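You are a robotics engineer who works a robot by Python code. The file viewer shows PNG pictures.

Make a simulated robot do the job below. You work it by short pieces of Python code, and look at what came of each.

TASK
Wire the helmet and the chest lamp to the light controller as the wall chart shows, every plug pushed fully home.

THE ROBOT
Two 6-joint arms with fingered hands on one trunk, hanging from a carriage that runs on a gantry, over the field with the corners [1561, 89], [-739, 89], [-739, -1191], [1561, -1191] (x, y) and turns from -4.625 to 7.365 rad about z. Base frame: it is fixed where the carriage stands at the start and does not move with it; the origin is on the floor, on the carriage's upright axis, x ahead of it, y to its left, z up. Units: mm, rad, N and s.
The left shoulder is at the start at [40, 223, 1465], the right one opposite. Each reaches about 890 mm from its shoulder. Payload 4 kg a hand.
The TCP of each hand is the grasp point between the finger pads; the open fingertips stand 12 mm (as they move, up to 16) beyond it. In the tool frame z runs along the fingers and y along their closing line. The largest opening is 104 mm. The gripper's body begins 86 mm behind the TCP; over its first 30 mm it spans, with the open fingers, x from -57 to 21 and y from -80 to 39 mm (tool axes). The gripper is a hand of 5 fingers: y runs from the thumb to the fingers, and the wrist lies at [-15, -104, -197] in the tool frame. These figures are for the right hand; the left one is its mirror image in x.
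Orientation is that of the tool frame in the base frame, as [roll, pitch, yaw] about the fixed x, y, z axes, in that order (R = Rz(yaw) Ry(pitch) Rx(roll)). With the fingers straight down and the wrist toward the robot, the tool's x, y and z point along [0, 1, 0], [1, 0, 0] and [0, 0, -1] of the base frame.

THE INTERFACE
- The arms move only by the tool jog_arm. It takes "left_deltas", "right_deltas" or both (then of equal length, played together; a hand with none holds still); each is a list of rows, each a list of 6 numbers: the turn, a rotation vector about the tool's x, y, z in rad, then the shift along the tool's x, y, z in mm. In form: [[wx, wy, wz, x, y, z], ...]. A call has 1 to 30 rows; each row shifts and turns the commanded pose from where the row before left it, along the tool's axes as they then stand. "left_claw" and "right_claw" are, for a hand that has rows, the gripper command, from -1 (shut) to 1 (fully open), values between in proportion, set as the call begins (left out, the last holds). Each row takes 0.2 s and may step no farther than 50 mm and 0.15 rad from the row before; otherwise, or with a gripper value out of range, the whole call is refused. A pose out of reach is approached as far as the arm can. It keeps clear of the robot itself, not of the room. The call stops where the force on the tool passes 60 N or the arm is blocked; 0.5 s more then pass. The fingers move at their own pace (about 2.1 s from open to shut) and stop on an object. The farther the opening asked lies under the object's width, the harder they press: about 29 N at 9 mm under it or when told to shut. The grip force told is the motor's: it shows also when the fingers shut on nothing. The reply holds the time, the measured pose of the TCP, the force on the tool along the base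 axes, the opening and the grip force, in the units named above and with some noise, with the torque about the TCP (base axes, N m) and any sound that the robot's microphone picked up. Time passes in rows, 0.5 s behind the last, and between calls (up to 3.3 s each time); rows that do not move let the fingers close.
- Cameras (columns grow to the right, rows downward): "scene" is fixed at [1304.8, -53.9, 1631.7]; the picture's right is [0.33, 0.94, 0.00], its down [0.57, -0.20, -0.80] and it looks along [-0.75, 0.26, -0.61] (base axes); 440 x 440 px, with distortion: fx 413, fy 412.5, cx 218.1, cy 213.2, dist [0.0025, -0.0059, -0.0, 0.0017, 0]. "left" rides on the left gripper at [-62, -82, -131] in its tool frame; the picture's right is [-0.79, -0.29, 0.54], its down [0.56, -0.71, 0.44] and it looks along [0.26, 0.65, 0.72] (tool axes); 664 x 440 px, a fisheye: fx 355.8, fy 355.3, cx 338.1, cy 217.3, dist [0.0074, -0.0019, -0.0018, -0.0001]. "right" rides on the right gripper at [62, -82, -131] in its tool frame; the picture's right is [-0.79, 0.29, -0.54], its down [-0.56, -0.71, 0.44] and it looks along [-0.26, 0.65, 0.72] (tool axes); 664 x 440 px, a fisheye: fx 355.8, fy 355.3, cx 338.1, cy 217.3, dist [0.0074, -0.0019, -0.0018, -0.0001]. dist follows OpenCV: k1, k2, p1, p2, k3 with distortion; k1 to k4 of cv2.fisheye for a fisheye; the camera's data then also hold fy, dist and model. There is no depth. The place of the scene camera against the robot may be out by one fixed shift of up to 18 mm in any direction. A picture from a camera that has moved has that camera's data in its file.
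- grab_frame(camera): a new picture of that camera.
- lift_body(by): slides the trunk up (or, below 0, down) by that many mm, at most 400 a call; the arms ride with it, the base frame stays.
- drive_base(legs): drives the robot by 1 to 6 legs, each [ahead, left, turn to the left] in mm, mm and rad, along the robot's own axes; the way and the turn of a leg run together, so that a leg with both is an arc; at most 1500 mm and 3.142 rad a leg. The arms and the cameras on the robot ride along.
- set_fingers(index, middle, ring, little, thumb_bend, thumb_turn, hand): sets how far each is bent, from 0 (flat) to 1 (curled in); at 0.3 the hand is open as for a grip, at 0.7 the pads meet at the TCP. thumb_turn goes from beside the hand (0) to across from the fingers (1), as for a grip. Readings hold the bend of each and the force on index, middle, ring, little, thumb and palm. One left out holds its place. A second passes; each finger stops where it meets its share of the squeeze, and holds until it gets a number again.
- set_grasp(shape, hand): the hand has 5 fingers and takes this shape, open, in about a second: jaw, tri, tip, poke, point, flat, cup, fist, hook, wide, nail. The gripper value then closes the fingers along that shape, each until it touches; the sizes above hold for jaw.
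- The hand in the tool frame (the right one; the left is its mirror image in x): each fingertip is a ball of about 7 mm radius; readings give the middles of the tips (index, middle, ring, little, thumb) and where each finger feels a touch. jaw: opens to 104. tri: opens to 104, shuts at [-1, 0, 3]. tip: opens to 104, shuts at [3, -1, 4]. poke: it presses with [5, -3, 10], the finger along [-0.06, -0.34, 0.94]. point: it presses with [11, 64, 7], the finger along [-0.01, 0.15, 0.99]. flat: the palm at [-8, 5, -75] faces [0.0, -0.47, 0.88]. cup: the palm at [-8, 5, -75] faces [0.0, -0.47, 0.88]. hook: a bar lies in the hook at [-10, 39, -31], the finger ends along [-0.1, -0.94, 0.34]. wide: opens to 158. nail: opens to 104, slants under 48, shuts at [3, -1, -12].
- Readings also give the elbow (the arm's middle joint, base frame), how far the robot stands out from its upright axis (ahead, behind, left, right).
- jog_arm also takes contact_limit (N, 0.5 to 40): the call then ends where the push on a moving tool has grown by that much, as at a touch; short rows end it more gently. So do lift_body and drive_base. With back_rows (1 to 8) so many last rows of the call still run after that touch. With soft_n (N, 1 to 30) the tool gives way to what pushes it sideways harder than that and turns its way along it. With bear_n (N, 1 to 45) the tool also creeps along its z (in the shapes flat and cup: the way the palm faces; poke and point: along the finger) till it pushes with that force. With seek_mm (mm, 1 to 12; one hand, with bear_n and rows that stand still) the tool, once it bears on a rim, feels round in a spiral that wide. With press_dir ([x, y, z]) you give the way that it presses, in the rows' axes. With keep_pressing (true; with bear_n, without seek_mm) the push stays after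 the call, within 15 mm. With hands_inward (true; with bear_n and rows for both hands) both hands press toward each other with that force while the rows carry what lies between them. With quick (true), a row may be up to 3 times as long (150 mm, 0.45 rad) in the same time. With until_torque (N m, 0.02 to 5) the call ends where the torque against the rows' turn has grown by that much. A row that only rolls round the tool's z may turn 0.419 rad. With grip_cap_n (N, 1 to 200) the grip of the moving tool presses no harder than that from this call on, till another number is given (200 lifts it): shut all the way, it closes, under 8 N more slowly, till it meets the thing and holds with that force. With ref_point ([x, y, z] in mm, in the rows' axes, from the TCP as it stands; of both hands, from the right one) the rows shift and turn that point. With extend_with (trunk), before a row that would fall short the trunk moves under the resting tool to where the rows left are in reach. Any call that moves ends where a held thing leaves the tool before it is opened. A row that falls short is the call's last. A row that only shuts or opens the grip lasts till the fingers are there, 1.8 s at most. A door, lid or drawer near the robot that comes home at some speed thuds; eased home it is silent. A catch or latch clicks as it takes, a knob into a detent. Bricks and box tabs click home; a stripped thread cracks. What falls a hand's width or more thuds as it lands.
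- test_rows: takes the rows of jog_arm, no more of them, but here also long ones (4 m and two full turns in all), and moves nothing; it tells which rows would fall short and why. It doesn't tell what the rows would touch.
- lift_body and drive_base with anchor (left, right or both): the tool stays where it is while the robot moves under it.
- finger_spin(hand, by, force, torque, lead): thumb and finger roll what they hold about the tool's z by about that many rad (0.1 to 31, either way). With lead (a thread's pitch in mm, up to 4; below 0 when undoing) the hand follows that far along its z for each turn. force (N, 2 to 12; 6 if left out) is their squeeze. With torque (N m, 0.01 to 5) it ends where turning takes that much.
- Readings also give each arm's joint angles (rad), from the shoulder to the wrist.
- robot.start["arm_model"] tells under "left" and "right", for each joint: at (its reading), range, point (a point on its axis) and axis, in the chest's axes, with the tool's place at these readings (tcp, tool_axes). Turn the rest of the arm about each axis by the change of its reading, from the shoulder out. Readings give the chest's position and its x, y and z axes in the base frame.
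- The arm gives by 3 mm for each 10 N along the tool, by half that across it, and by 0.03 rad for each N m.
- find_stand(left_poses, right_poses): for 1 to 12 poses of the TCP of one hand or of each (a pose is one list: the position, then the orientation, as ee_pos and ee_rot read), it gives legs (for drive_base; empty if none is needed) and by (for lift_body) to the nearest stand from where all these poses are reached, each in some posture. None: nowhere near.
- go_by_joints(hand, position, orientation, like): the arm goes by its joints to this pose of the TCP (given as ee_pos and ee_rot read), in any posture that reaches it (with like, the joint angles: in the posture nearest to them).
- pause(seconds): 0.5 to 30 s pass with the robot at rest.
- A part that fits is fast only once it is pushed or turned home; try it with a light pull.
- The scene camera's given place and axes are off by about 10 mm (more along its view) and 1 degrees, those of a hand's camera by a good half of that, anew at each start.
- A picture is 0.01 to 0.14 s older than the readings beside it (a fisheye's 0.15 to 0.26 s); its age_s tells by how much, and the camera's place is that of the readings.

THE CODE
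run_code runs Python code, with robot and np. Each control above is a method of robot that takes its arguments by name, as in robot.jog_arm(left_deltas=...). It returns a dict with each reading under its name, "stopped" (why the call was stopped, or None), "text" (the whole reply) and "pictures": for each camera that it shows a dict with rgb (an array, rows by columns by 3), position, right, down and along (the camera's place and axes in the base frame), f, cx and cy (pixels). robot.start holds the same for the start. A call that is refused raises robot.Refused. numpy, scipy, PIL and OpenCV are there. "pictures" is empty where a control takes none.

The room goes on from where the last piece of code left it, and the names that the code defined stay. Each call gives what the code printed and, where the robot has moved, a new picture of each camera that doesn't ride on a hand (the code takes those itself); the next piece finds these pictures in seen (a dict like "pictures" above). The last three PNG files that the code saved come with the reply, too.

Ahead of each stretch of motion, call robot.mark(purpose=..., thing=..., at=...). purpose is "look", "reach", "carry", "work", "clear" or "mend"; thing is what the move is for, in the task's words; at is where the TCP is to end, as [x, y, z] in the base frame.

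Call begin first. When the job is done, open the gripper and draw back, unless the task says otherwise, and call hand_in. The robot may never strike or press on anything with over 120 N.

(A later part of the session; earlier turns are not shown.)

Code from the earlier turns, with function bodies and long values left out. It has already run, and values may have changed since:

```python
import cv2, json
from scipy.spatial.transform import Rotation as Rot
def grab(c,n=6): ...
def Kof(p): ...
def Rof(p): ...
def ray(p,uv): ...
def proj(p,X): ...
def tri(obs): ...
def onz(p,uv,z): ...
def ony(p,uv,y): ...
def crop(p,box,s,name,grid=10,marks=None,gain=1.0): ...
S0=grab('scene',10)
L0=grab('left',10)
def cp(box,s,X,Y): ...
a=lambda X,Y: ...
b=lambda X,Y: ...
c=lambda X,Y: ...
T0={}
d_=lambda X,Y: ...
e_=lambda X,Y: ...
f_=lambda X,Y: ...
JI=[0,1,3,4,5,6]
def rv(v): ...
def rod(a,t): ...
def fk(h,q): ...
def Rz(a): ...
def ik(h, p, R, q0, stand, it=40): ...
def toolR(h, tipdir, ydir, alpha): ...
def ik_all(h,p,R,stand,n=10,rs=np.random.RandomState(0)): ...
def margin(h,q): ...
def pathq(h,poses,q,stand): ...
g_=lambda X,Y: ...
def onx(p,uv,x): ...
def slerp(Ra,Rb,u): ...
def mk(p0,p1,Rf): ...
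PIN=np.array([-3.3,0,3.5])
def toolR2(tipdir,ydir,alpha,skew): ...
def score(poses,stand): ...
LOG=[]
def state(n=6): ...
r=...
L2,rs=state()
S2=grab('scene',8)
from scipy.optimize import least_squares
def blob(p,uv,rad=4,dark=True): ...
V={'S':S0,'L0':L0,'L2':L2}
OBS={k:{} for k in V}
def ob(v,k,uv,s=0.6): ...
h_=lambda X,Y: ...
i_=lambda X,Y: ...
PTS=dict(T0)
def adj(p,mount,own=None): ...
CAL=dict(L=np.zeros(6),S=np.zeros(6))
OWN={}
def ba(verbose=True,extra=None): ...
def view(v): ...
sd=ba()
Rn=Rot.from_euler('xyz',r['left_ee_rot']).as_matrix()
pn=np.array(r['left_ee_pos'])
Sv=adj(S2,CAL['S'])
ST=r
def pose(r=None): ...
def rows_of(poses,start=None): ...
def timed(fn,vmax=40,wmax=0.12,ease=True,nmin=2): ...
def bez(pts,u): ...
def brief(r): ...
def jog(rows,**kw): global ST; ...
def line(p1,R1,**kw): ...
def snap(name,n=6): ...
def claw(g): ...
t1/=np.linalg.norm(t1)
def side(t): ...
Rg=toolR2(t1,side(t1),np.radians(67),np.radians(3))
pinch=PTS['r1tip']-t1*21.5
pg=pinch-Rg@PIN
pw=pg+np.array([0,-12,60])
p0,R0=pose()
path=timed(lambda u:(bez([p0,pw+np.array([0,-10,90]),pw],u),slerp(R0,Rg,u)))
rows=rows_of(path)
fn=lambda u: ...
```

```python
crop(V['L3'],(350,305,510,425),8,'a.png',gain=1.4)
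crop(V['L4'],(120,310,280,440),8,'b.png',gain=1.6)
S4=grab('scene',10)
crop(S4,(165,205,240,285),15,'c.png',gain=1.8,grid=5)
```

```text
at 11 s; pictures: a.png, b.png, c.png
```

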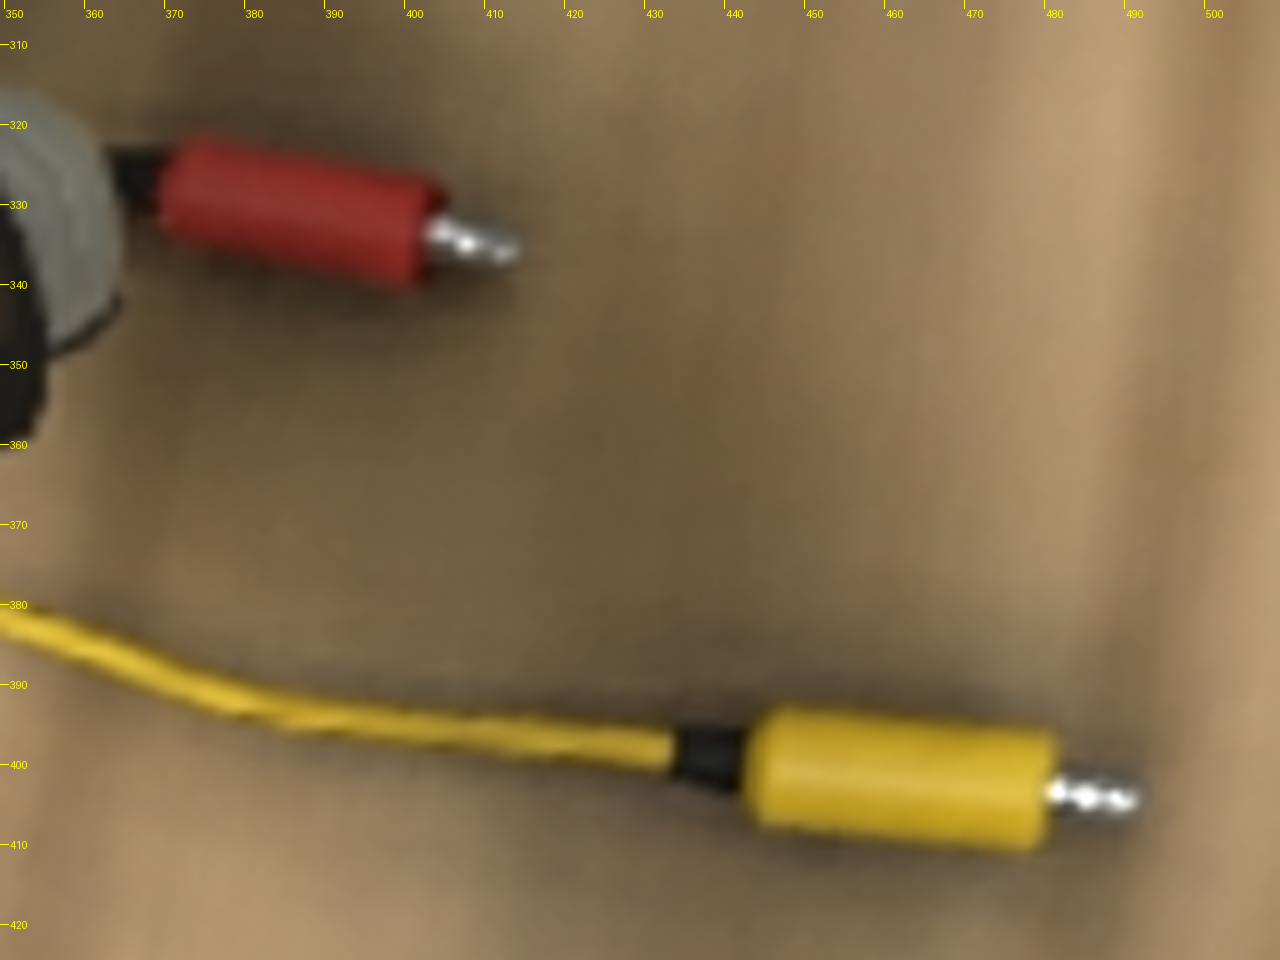

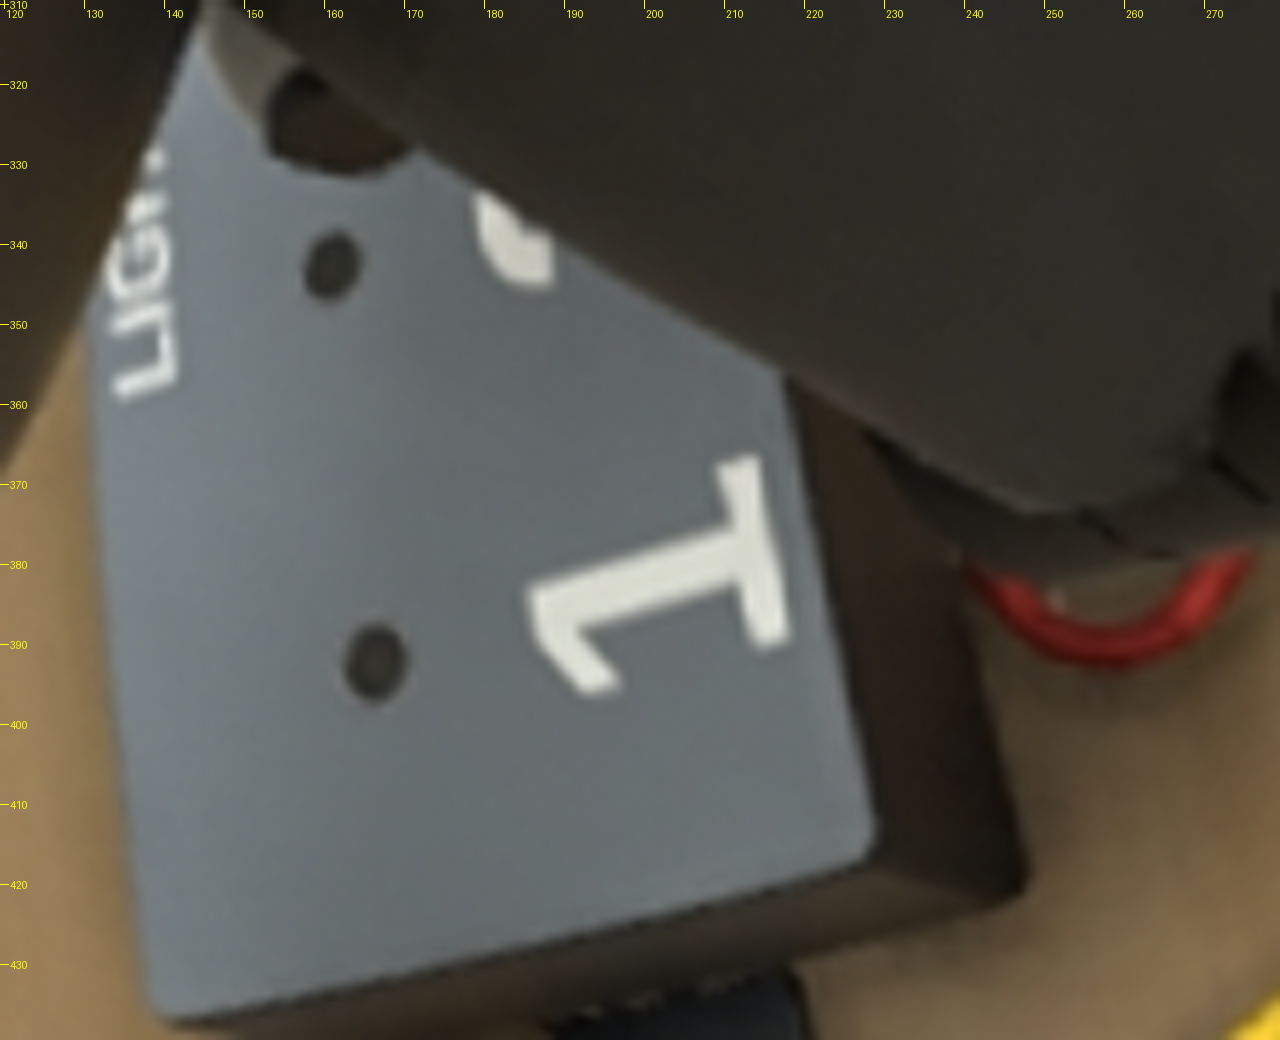

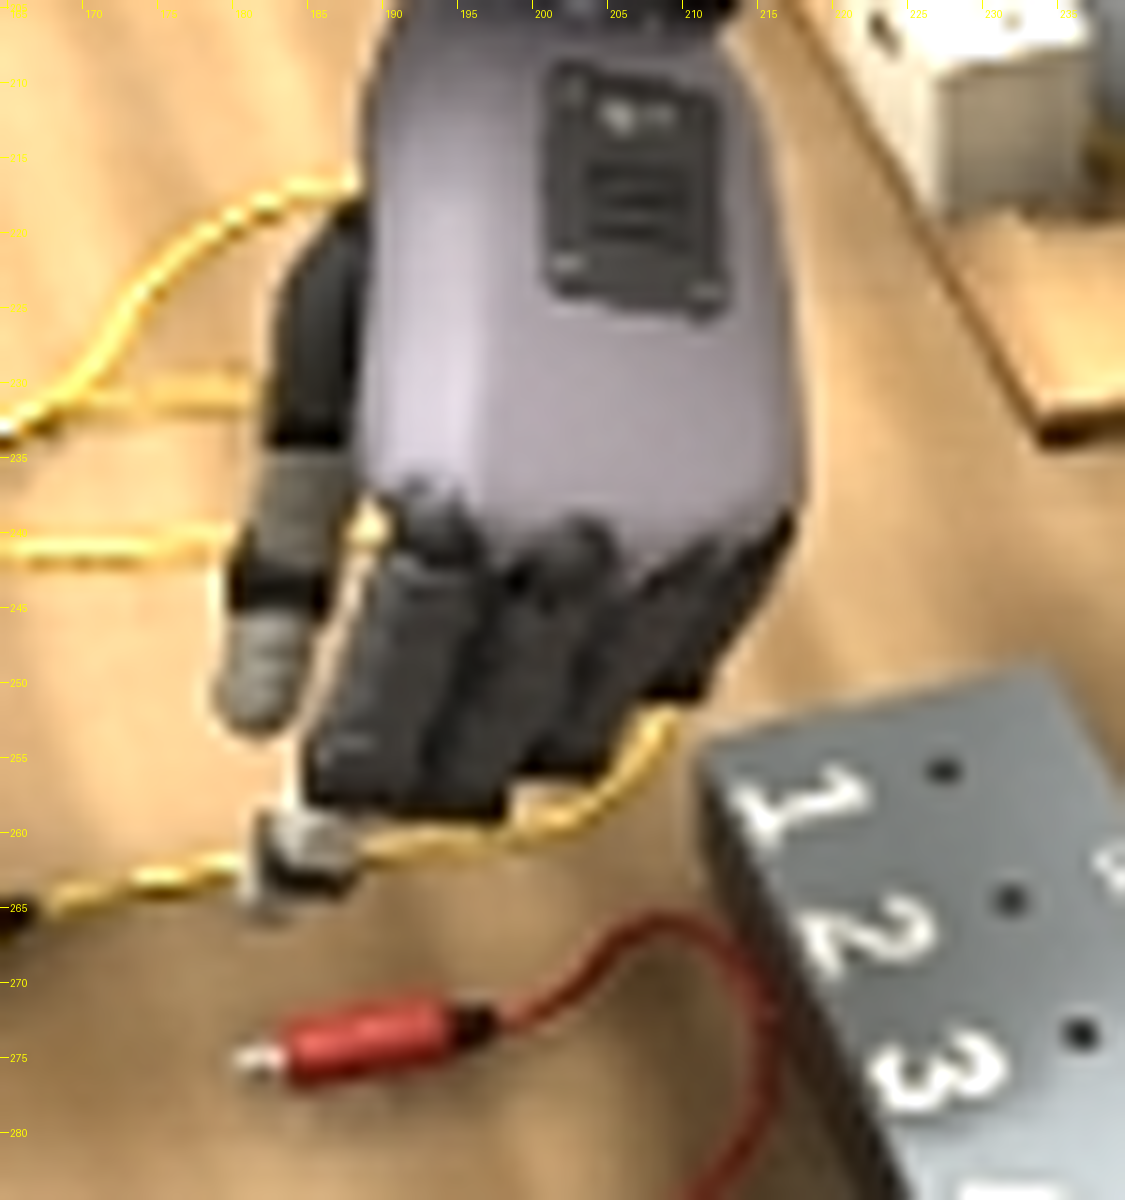

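```python
crop(V['L3'],(310,120,540,200),6,'a.png',gain=1.4)
crop(V['L4'],(345,305,525,395),8,'b.png',gain=1.6)
crop(V['L4'],(245,90,385,160),8,'c.png',gain=1.6)
```

```text
at 11 s; pictures: a.png, b.png, c.png
```

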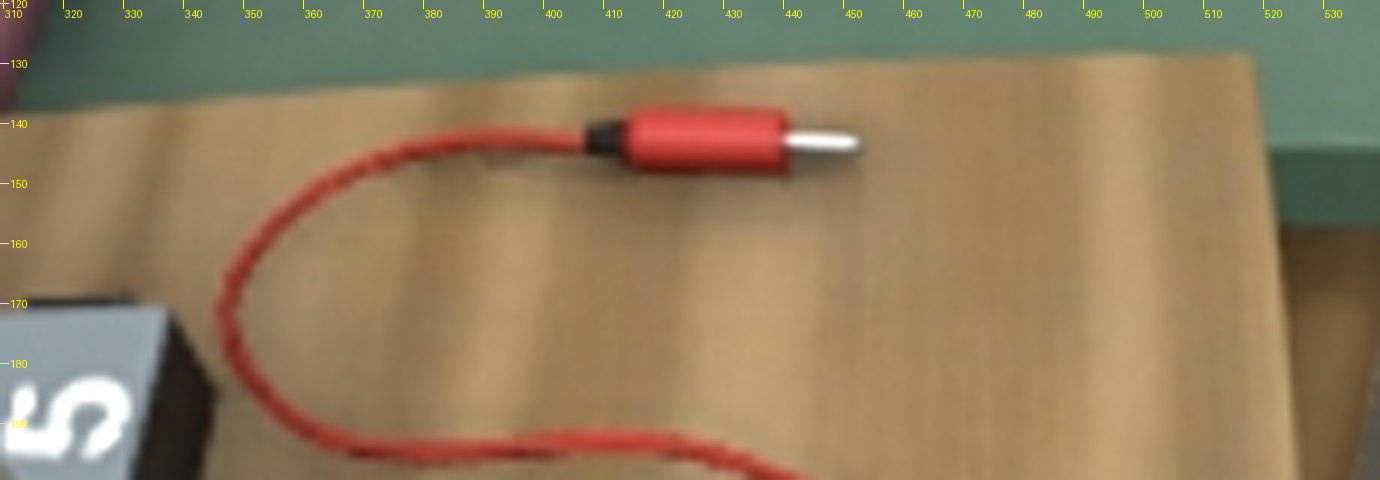

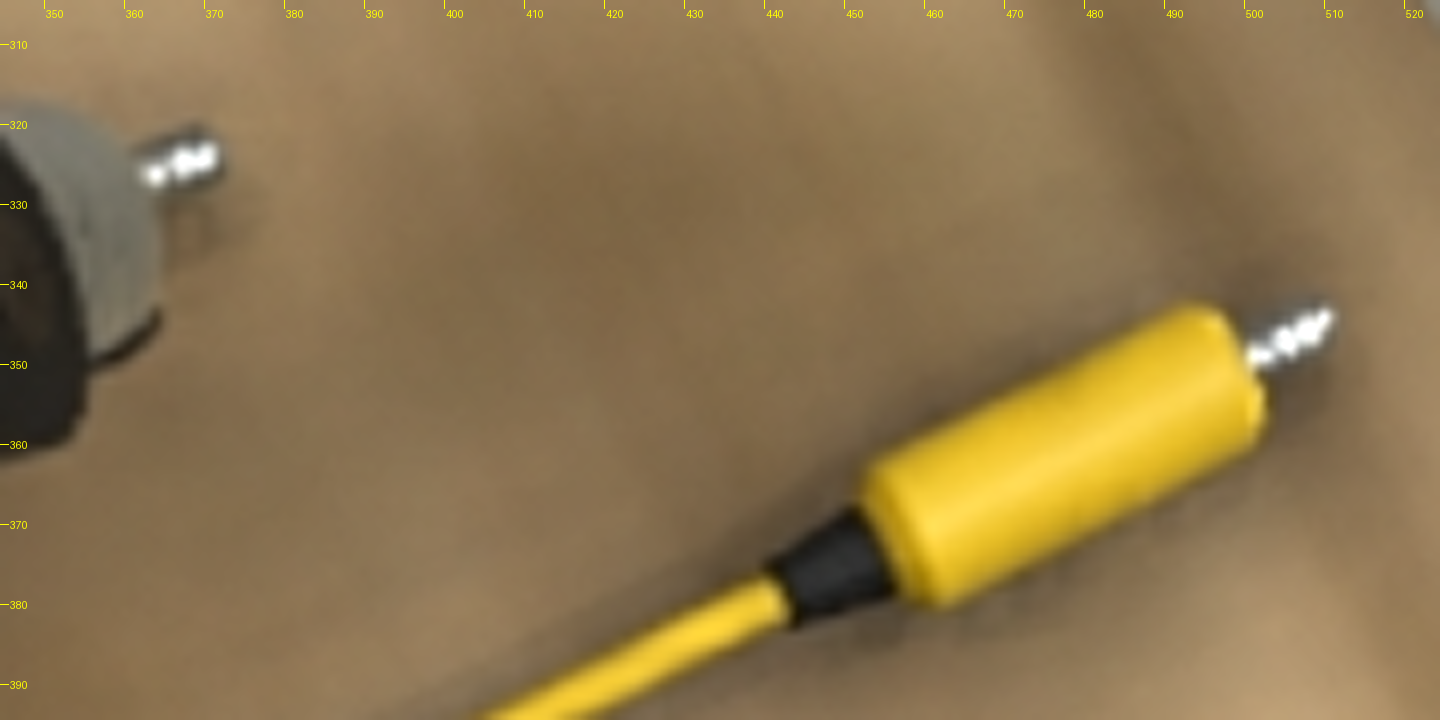

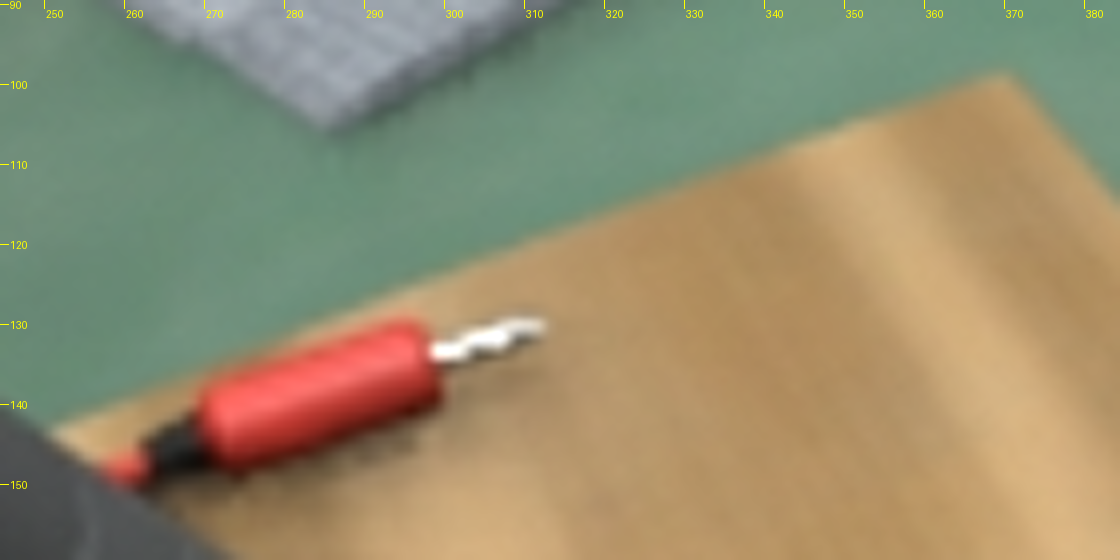

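```python
j_=lambda X,Y:cp((350,305),8,X,Y);k_=lambda X,Y:cp((120,310),8,X,Y);l_=lambda X,Y:cp((310,120),6,X,Y);m_=lambda X,Y:cp((345,305),8,X,Y);n_=lambda X,Y:cp((245,90),8,X,Y)
for k,uv in dict(r1tip=j_(518,254),r1boot=j_(138,177),y1tip=j_(1140,801),y1boot=j_(712,756),r2tip=l_(861,143),r2boot=l_(607,139),cD=l_(170,305),tab=l_(1252,52),hebase=(201.5,413.5)).items(): ob('L3',k,uv,.7)
for k,uv in dict(r1tip=m_(222,153),y1tip=m_(1335,315),y1boot=m_(830,577),r2tip=n_(547,323),r2boot=n_(178,452),cA=k_(882,858),cB=k_(150,1025),tab=n_(1008,66)).items(): ob('L4',k,uv,.8)
ob('L4','s1',blob(V['L4'],k_(376,662),7),.2);ob('L4','s2',blob(V['L4'],k_(332,266),6),.2)
ob('L0','tab',c(646,52),.8);ob('S','hebase',b(237,464),.7);ob('L0','hebase',e_(460,128),.7);ob('L2','hebase',(352.5,313.5),1.)
sd=ba()
for k in ('s1','s2','s4','cA','chS','r1tip','r1boot','y1tip','y1boot','r2tip','r2boot','tab'): print(k,PTS[k],sd[k])
def wid(v,u1,u2,X):
    p=view(v);return np.linalg.norm(ray(p,u1)[1]-ray(p,u2)[1])*np.linalg.norm(X-p['position'])
print('body dia',wid('L4',m_(1030,383),m_(1096,523),(PTS['y1tip']+PTS['y1boot'])/2),wid('L3',j_(915,718),j_(903,838),(PTS['y1tip']+PTS['y1boot'])/2),wid('L3',j_(315,158),j_(293,268),(PTS['r1tip']+PTS['r1boot'])/2))
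print('hole',wid('L4',k_(376,623),k_(376,702),PTS['s1']),wid('L4',k_(345,662),k_(408,662),PTS['s1']),'pin',wid('L4',m_(180,132),m_(195,188),PTS['r1tip']))
zc=PTS['r1boot'][2]
for q in (j_(518,254),j_(425,234),j_(178,186)): print(onz(view('L3'),q,zc))
for q in (j_(1140,801),j_(1046,792),j_(760,765),j_(672,750)): print(onz(view('L3'),q,zc))
for q in (l_(861,143),l_(783,141),l_(630,139)): print(onz(view('L3'),q,zc))
pn,Rn=pose();Sv=adj(S4,CAL['S'])
for k,uv,yt in (('index tip',(262,915),22),('midPIP',(505,820),34),('ring',(605,778),32),('little',(703,698),26),('littleMCP',(805,500),26),('thumb',(250,735),-24)):
    o,d=ray(Sv,cp((165,205),15,*uv));o=Rn.T@(o-pn);d=Rn.T@d;x=o+d*(yt-o[1])/d[1];print(k,x,pn+Rn@x)
```

```text
S rms 0.28 {}
L0 rms 0.29 {}
L2 rms 0.23 {}
L3 rms 0.32 {}
L4 rms 0.29 {}
L [-0.49 -0.55  6.04] [ 2.88  1.59 -0.21] +- [2.93 3.33 3.19] [1.5  2.38 2.12]
S [ 2.96 -3.83  1.64] [  7.8   -0.66 -10.33]
L0 [ 0.46  1.42 -1.78] [-0.12  0.16 -0.57]
L2 [-0.02 -0.55 -2.53] [ 0.46 -0.32 -0.  ]
L3 [1.78 0.49 4.85] [-0.71  1.23  0.84]
L4 [-0.99  0.12  0.54] [ 0.29 -0.97 -0.22]
s1 [541.79 241.02 867.35] [1.   0.95 3.81]
s2 [577.12 240.76 867.35] [0.98 0.97 3.81]
s4 [647.79 240.25 867.35] [1.01 1.05 3.81]
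cA [516.47 201.19 866.88] [1.1  1.03 3.83]
chS [538.3  402.12 877.21] [1.27 1.31 4.14]
r1tip [548.24 105.19 844.1 ] [1.14 1.14 3.88]
r1boot [552.42 147.91 844.12] [1.11 1.14 3.97]
y1tip [496.49  34.24 844.01] [1.28 1.28 3.78]
y1boot [497.52  77.53 843.59] [1.21 1.17 3.89]
r2tip [753.86  82.22 844.28] [1.53 1.54 3.8 ]
r2boot [758.26 130.17 843.73] [1.47 1.47 3.84]
tab [780.65   7.47 837.57] [3.66 2.09 4.71]
body dia 11.926877413474863 12.252911402831272 12.16668612338584
hole 6.377140450101826 5.070512229210171 pin 4.613721695303409
[548.13 105.04 844.12]
[549.41 115.29 844.12]
[552.02 143.25 844.12]
[496.45  34.49 844.12]
[496.8   43.97 844.12]
[497.25  72.77 844.12]
[497.89  81.79 844.12]
[754.27  82.03 844.12]
[755.5   96.46 844.12]
[757.75 125.29 844.12]
index tip [-6.7  22.   14.63] [569.48 107.63 899.4 ]
midPIP [ 21.46  34.   -21.68] [583.51 147.14 921.72]
ring [ 36.88  32.   -31.28] [582.26 165.13 924.65]
little [ 51.27  26.   -45.82] [577.17 184.24 932.63]
littleMCP [ 52.18  26.   -89.72] [578.76 202.01 972.76]
thumb [  1.9  -24.    13.84] [523.78 117.63 897.85]
at 11 s; pictures: none, as the robot has not moved
```

```python
CAM0=None
def camtool(v):
    p=V[v];pn,Rn=p['pose'];return Rn.T@(p['position']-pn),Rn.T@Rof(p)
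print(camtool('L4'),camtool('L3'),camtool('L2'))
cpos=np.mean([camtool(v)[0] for v in('L2','L3','L4')],0);cR=camtool('L4')[1]
TOOLCAM=dict(V['L4']);TOOLCAM['position']=cpos;TOOLCAM['right'],TOOLCAM['down'],TOOLCAM['along']=cR.T
def tcam(): return adj(TOOLCAM,CAL['L'])
def ballpts(cam,X,r=7):
    d=X-cam['position'];d/=np.linalg.norm(d);e1=np.cross(d,[0,0,1.]);e1/=np.linalg.norm(e1);e2=np.cross(d,e1)
    return proj(cam,[X]+[X+r*(np.cos(t)*e1+np.sin(t)*e2) for t in np.linspace(0,2*np.pi,24)])
tp=V['L4']['tips']
crop(V['L4'],(280,200,400,380),7,'a.png',gain=1.4,marks=np.r_[ballpts(tcam(),tp[0]),ballpts(tcam(),tp[4])])
tp=np.array(robot.start['left_fingertips'])
crop(L0,(260,160,420,440),5,'b.png',gain=1.4,marks=np.concatenate([ballpts(tcam(),tp[i]) for i in (0,1,2,4)]))
```

```text
(array([ -62.46,  -82.48, -130.46]), array([[-0.79,  0.56,  0.26],
       [-0.29, -0.71,  0.65],
       [ 0.54,  0.44,  0.72]])) (array([ -63.15,  -82.53, -129.99]), array([[-0.79,  0.56,  0.26],
       [-0.29, -0.71,  0.65],
       [ 0.54,  0.43,  0.72]])) (array([ -60.78,  -82.88, -131.15]), array([[-0.79,  0.56,  0.26],
       [-0.29, -0.71,  0.65],
       [ 0.54,  0.44,  0.72]]))
at 11 s; pictures: a.png, b.png
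```

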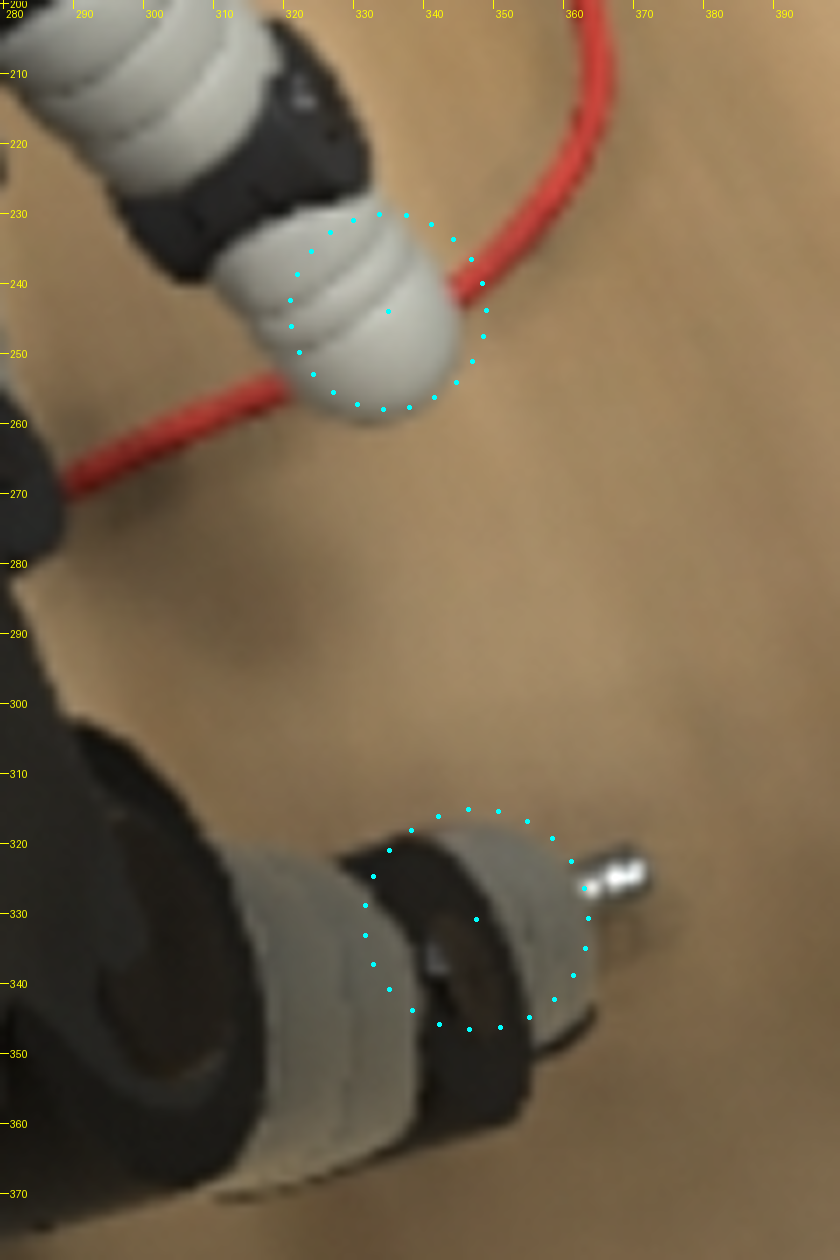

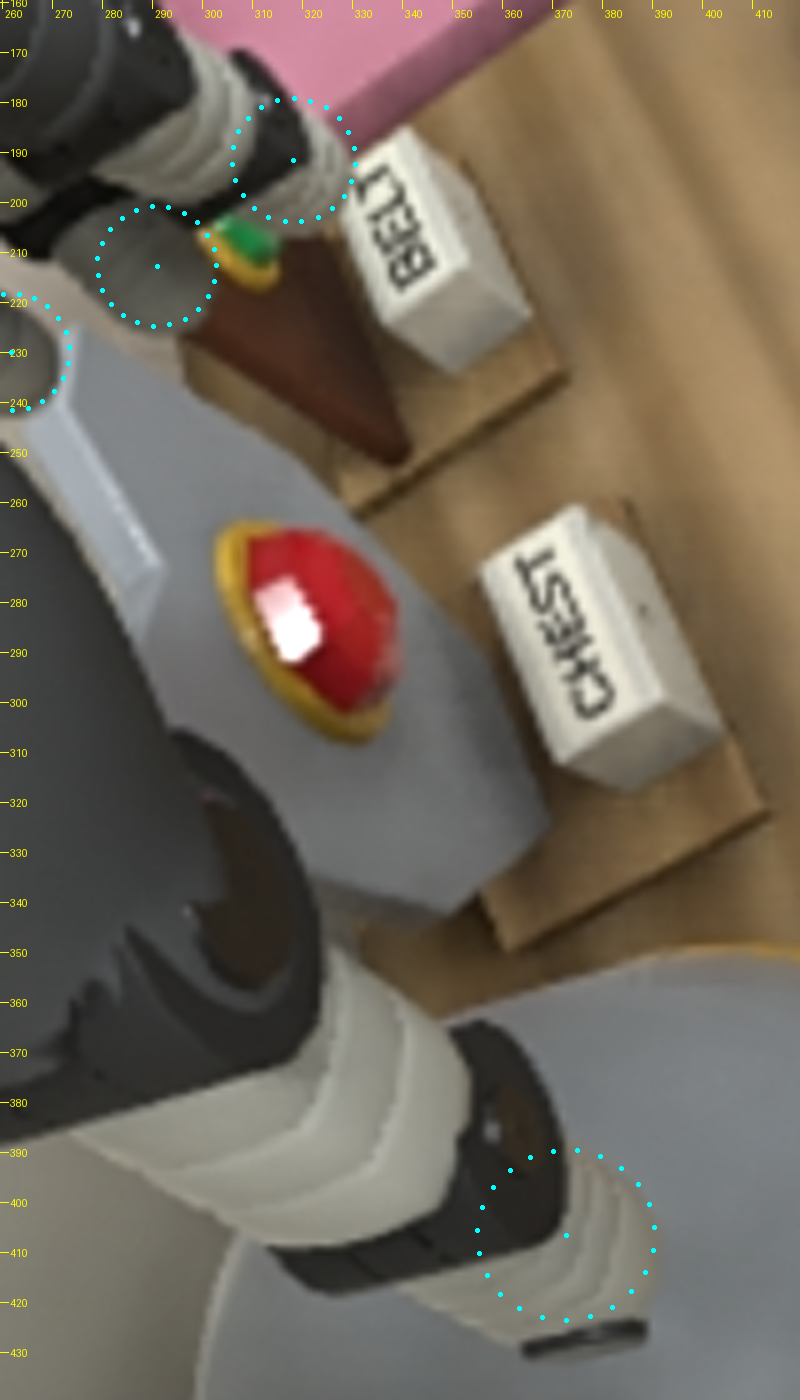

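```python
PIN=np.array([-3.5,-0.8,3.5])
t1=np.array([548.13-552.02,105.04-143.25,0]);t1/=np.linalg.norm(t1)
Rg=toolR2(t1,side(t1),np.radians(67),np.radians(9))
pinch=np.array([549.41,115.29,0])-t1*12.5; pinch[2]=853
pg=pinch-Rg@PIN; print(pg,Rg@np.array([-7,18,3.7]),Rg@np.array([0,-20,3.2]))
p0,R0=pose()
jog(rows_of(timed(lambda u:(bez([p0,pg+np.array([0,-3,25]),pg],u),slerp(R0,Rg,min(1,u*1.3))),vmax=20,nmin=4)),left_claw=claw(27))
snap('L5')
pn,Rn=pose();print(pn-pg)
crop(V['L5'],(0,0,664,440),2,'a.png',grid=50,marks=proj(view('L5'),[PTS[k] for k in OBS['L4']]),gain=1.3)
crop(V['L5'],(270,220,410,360),8,'b.png',gain=1.6)
```

```text
[551.39 132.34 854.82] [18.25 -7.1  -1.8 ] [-20.07  -2.11  -1.72]
{'stopped': None, 'time_s': 12.2, 'left_ee_pos': [552.6, 132.0, 854.3], 'left_ee_rot': [-3.07, 0.399, 1.638], 'left_wrist_force': [1.0, -0.5, -0.4], 'left_wrist_torque': [0.03, 0.0, -0.02], 'left_finger_gap': 26.5, 'left_finger_force': 0.0, 'left_finger forces': [0.0, 0.0, 0.0, 0.0, 0.0, 0.0], 'left_joint angles': [0.232, 0.312, 0.0, 1.304, 0.974, -1.712, -1.121], 'chest position': [716.7, -329.5, 1422.9]} tips [-7.2, 20.7, 5.2] [0.1, -21.2, 2.3]
EXTRA ["left joints allow a turn about the tool's z of: [0.873, -3.316]"]
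[ 1.21 -0.34 -0.52]
at 12 s; pictures: scene, a.png, b.png
```

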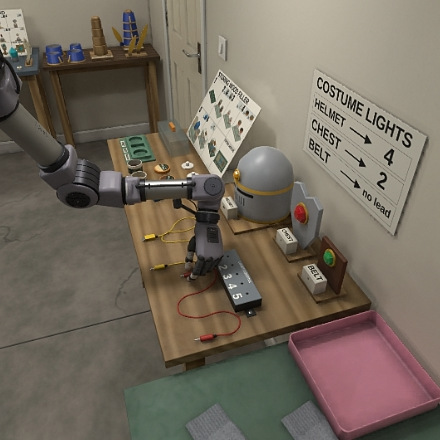

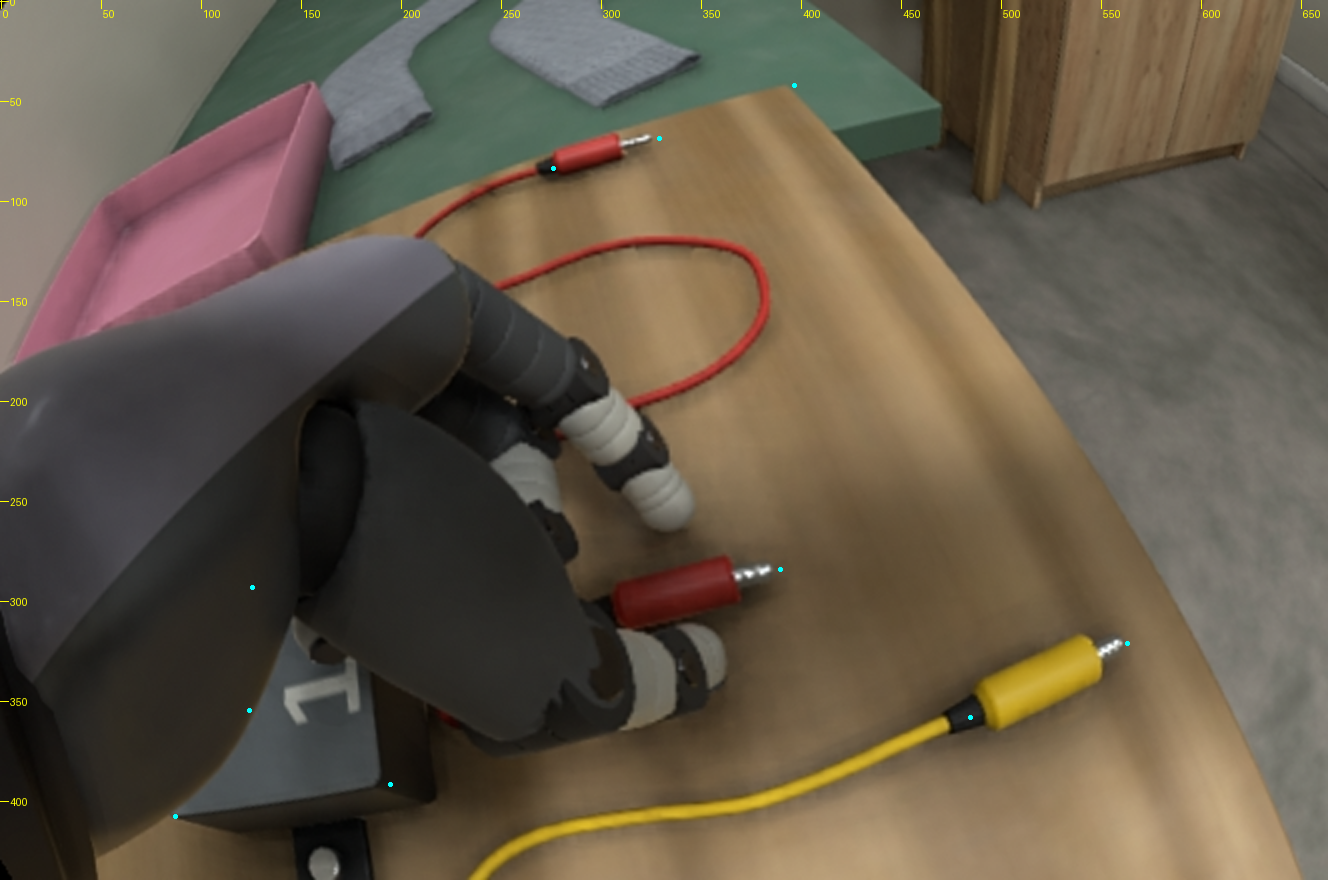

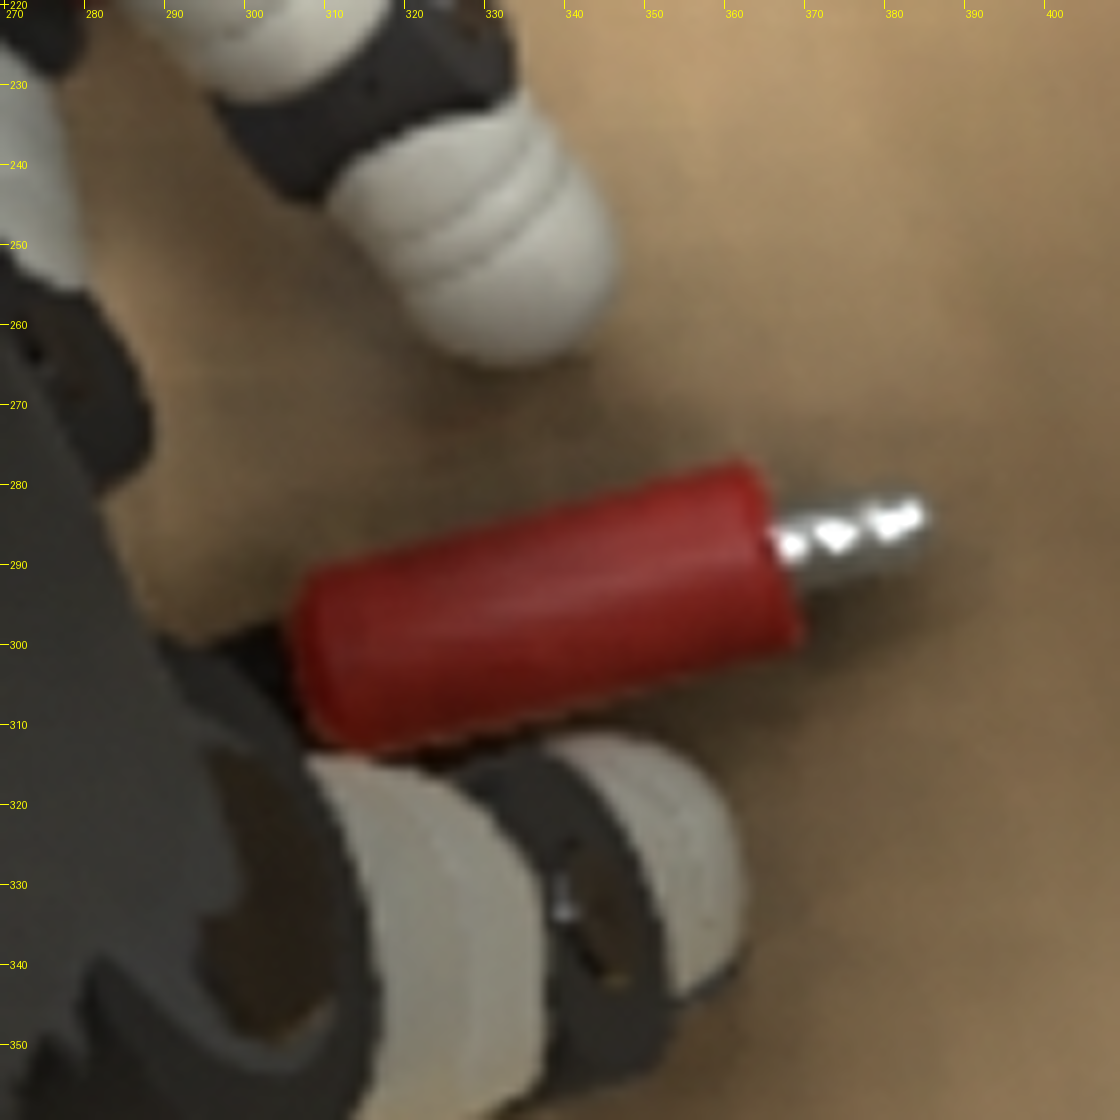

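```python
def fkw(r):
    q=np.array(r['left_joint angles'])[JI];t,R,_,_=fk('left',q);B=np.array(r['chest axes']).T
    return np.array(r['chest position'])+B@t,B@R
for r_,v in ((robot.start,'L0'),(r,'L2'),(LOG[0],'L3'),(LOG[1],'L4'),(LOG[2],'L5')):
    pf,Rf=fkw(r_);pe,Re=pose(r_);Rc=Rof(V[v])@cR.T;pc=V[v]['position']-Rc@np.array([-62,-82,-131.])
    print(v,'ee-fk',pe-pf,'cam-fk',pc-pf,'rot ee',Rot.from_matrix(Re@Rf.T).as_rotvec()*1000,'rot cam',Rot.from_matrix(Rc@Rf.T).as_rotvec()*1000)
crop(V['L5'],(70,320,230,440),8,'a.png',gain=1.8)
crop(V['L5'],(250,30,410,100),8,'b.png',gain=1.5)
crop(V['L5'],(455,300,580,380),8,'c.png',gain=1.5)
```

```text
L0 ee-fk [0.12 0.04 0.43] cam-fk [1.2  0.89 0.26] rot ee [ 0.7  -0.88 -0.16] rot cam [-2.9  -2.16 -0.19]
L2 ee-fk [0.51 0.45 0.06] cam-fk [-0.57 -0.33 -0.11] rot ee [ 0.63  0.46 -0.73] rot cam [-1.67 -2.35 -0.48]
L3 ee-fk [0.11 0.02 0.18] cam-fk [ 0.13 -1.54 -0.61] rot ee [ 0.99 -1.11 -0.81] rot cam [-0.05 -0.33  0.29]
L4 ee-fk [0.29 0.16 0.7 ] cam-fk [-0.23 -0.45  0.39] rot ee [ 0.88 -0.41  0.31] rot cam [ 0.88 -0.41  0.31]
L5 ee-fk [-0.75 -0.01 -0.17] cam-fk [-1.04  0.62  0.75] rot ee [ 0.74  2.2  -0.88] rot cam [0.16 1.93 0.16]
at 12 s; pictures: a.png, b.png, c.png
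```

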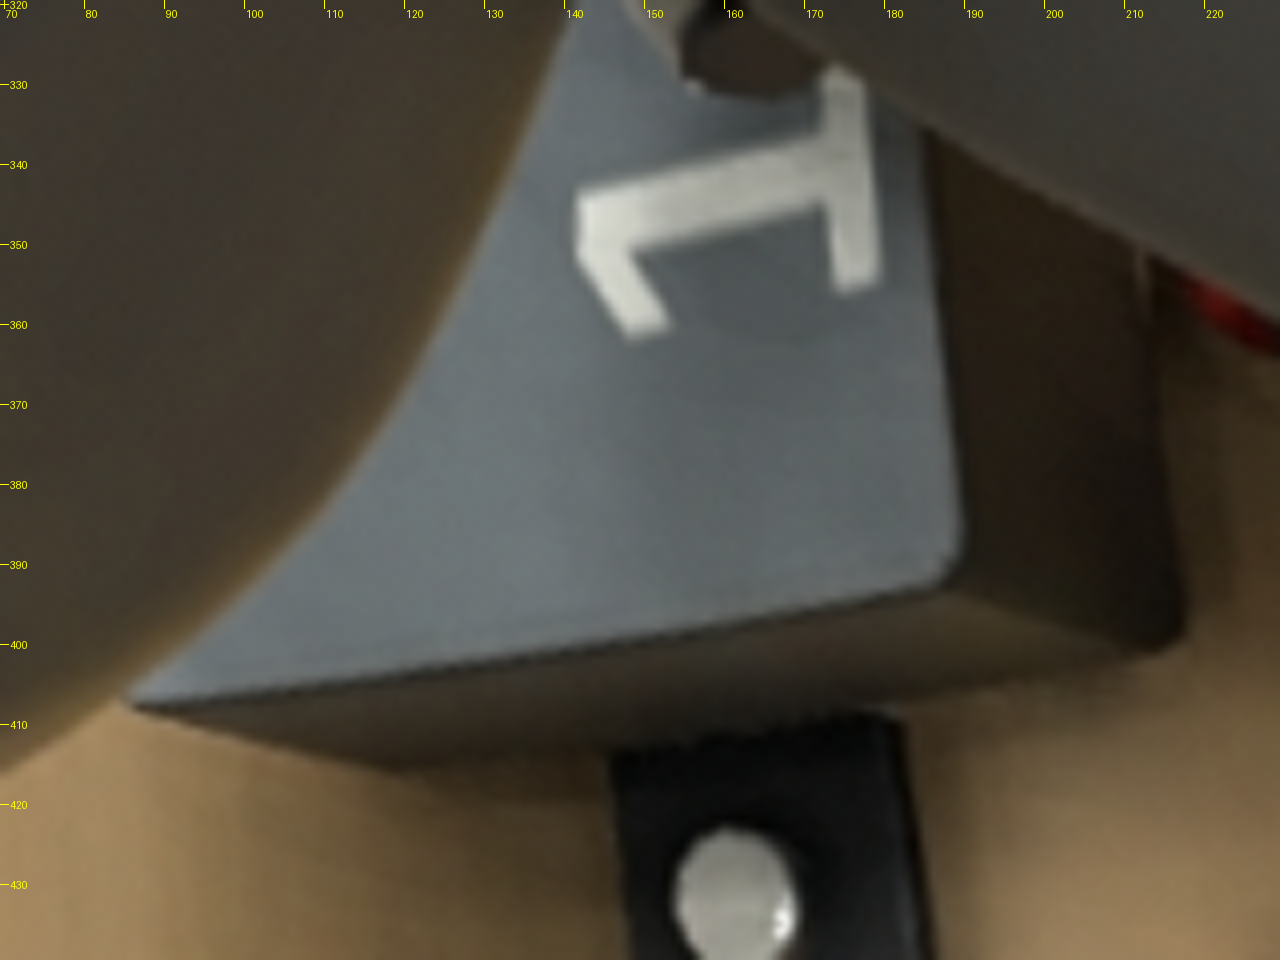

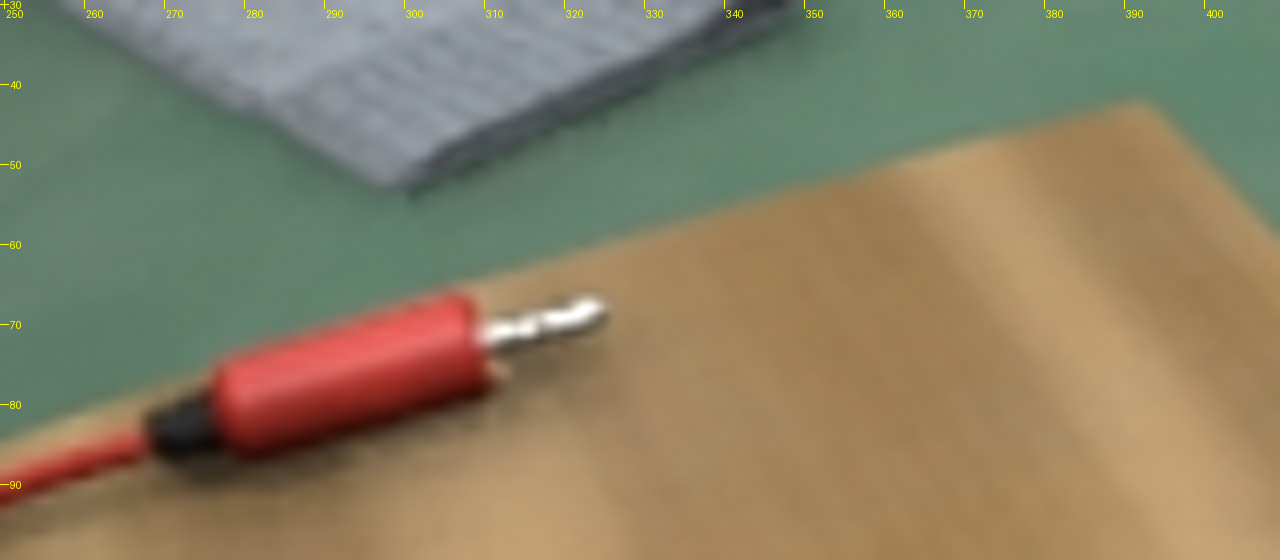

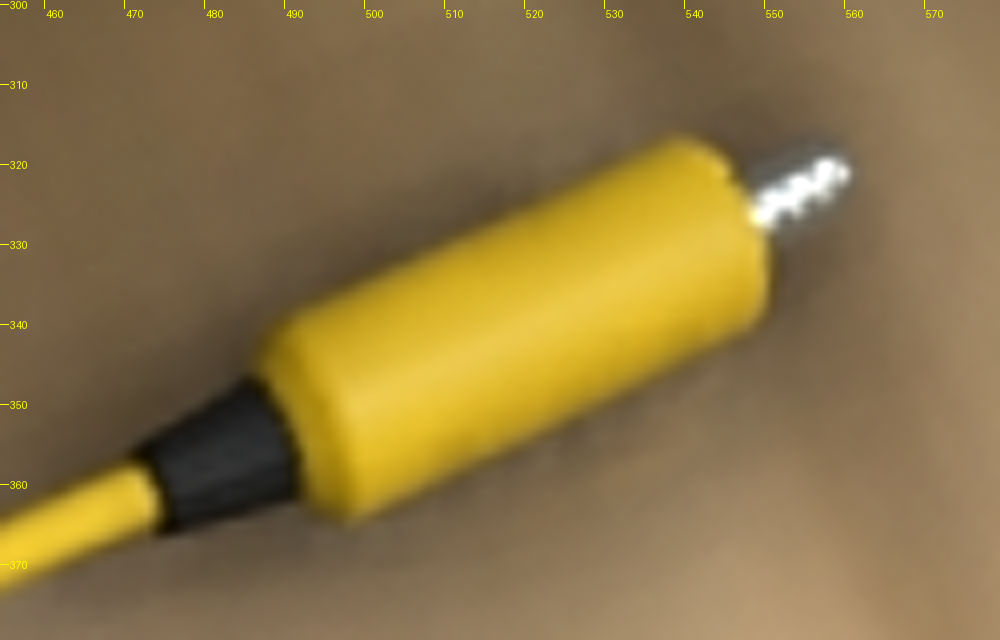

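```python
CP=np.array([-62,-82,-131.])
def meanR(Rs): return Rot.from_matrix(np.array(Rs)).mean().as_matrix()
RD={'L0':robot.start,'L2':r,'L3':LOG[0],'L4':LOG[1],'L5':LOG[2]}
def bestpose(r_):
    pf,Rf=fkw(r_);pe,Re=pose(r_);return (pf+pe)/2,meanR([Rf,Re])
cR=meanR([bestpose(RD[v])[1].T@Rof(V[v]) for v in RD])
def setpose(v,r_):
    p,R=bestpose(r_);V[v]['pose']=(p,R);V[v]['raw']=(V[v]['position'],Rof(V[v]));V[v]['position']=p+R@CP;V[v]['right'],V[v]['down'],V[v]['along']=(R@cR).T;V[v]['tips']=np.array(r_['left_fingertips']);RD[v]=r_
for v in list(RD): setpose(v,RD[v])
TOOLCAM['position']=CP;TOOLCAM['right'],TOOLCAM['down'],TOOLCAM['along']=cR.T
def snap(name,n=6):
    V[name]=state(n)[0]; setpose(name,ST); OBS.setdefault(name,{}); return V[name]
o_=lambda X,Y:cp((70,320),8,X,Y);p_=lambda X,Y:cp((250,30),8,X,Y);q_=lambda X,Y:cp((455,300),8,X,Y);r5=lambda X,Y:cp((270,220),8,X,Y)
for k,uv in dict(cA=o_(966,582),scrL=o_(735,905),r2tip=p_(607,310),r2boot=p_(184,424),tab=p_(1142,95),y1tip=q_(848,172),y1boot=q_(226,456),r1tip=r5(928,520)).items(): ob('L5',k,uv,.8)
for k,uv in dict(n1a=o_(578,192),n1b=o_(882,282),n1c=o_(628,340)).items(): ob('L5',k,uv,.5)
for k,uv in dict(n1a=k_(526,586),n1b=k_(792,641),n1c=k_(580,695)).items(): ob('L4',k,uv,.5)
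ob('L4','cA',k_(880,862),.8)
sd=ba()
for k in ('s1','s2','s4','cA','n1a','chS','r1tip','r1boot','y1tip','y1boot','r2tip','r2boot','tab'): print(k,PTS[k],sd[k])
```

```text
S rms 0.29 {}
L0 rms 0.28 {}
L2 rms 0.25 {}
L3 rms 0.34 {}
L4 rms 0.32 {}
L5 rms 0.3 {}
L [-2.47 -3.26  2.36] [3.1  2.16 0.17] +- [2.76 3.19 3.02] [1.31 2.31 2.05]
S [ 3.88 -7.4  -3.32] [11.98  0.12 -8.8 ]
L0 [ 0.1   0.48 -1.05] [ 0.11  0.17 -0.31]
L2 [-0.35 -0.5  -1.65] [ 0.29 -0.29 -0.07]
L3 [1.57 0.42 6.46] [-0.28  0.89  0.54]
L4 [-0.33 -0.33  1.48] [ 0.45 -0.51  0.12]
L5 [-0.15  0.41 -2.64] [-0.63 -0.19 -0.27]
s1 [541.01 242.05 867.  ] [0.97 0.9  3.55]
s2 [576.32 242.   867.  ] [0.96 0.92 3.55]
s4 [646.94 241.9  867.  ] [0.98 1.   3.55]
cA [515.76 202.12 866.46] [1.03 0.94 3.56]
n1a [543.26 225.97 868.49] [1.83 2.51 4.75]
chS [536.53 403.06 877.24] [1.24 1.26 3.92]
r1tip [548.27 106.53 843.33] [1.09 1.01 3.54]
r1boot [552.13 149.15 843.71] [1.08 1.06 3.7 ]
y1tip [496.93  35.12 843.28] [1.2  1.14 3.39]
y1boot [497.79  78.25 843.97] [1.13 1.05 3.54]
r2tip [753.99  84.8  843.63] [1.46 1.38 3.44]
r2boot [757.9  132.68 843.57] [1.39 1.34 3.51]
tab [781.67  10.39 836.96] [2.94 1.78 3.81]
at 12 s; pictures: none, as the robot has not moved
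```

```python
q,rs=state(6)
print([x['pictures']['left']['age_s'] for x in rs],q['position'],V['L5']['raw'][0],rs[0]['text'])
def shift(p1,p2,box):
    x0,y0,x1,y1=box;g1=p1['rgb'][y0:y1,x0:x1].mean(2).astype(np.float32);g2=p2['rgb'][y0:y1,x0:x1].mean(2).astype(np.float32)
    W=np.eye(2,3,dtype=np.float32)
    cc,W=cv2.findTransformECC(g1,g2,W,cv2.MOTION_TRANSLATION,(3,100,1e-6),None,1);return W[:,2]
for bx in ((260,50,340,100),(460,300,580,380),(135,335,200,400),(350,270,400,305),(305,235,355,270)): print(shift(V['L5'],q,bx))
```

```text
[0.218, 0.218, 0.218, 0.218, 0.218, 0.218] [ 480.3  123.7 1005.1] [ 480.3  123.7 1005.1] taken
[-0.01 -0.  ]
[0. 0.]
[-0.  0.]
[0. 0.]
[0.01 0.  ]
at 12 s; pictures: none, as the robot has not moved
```

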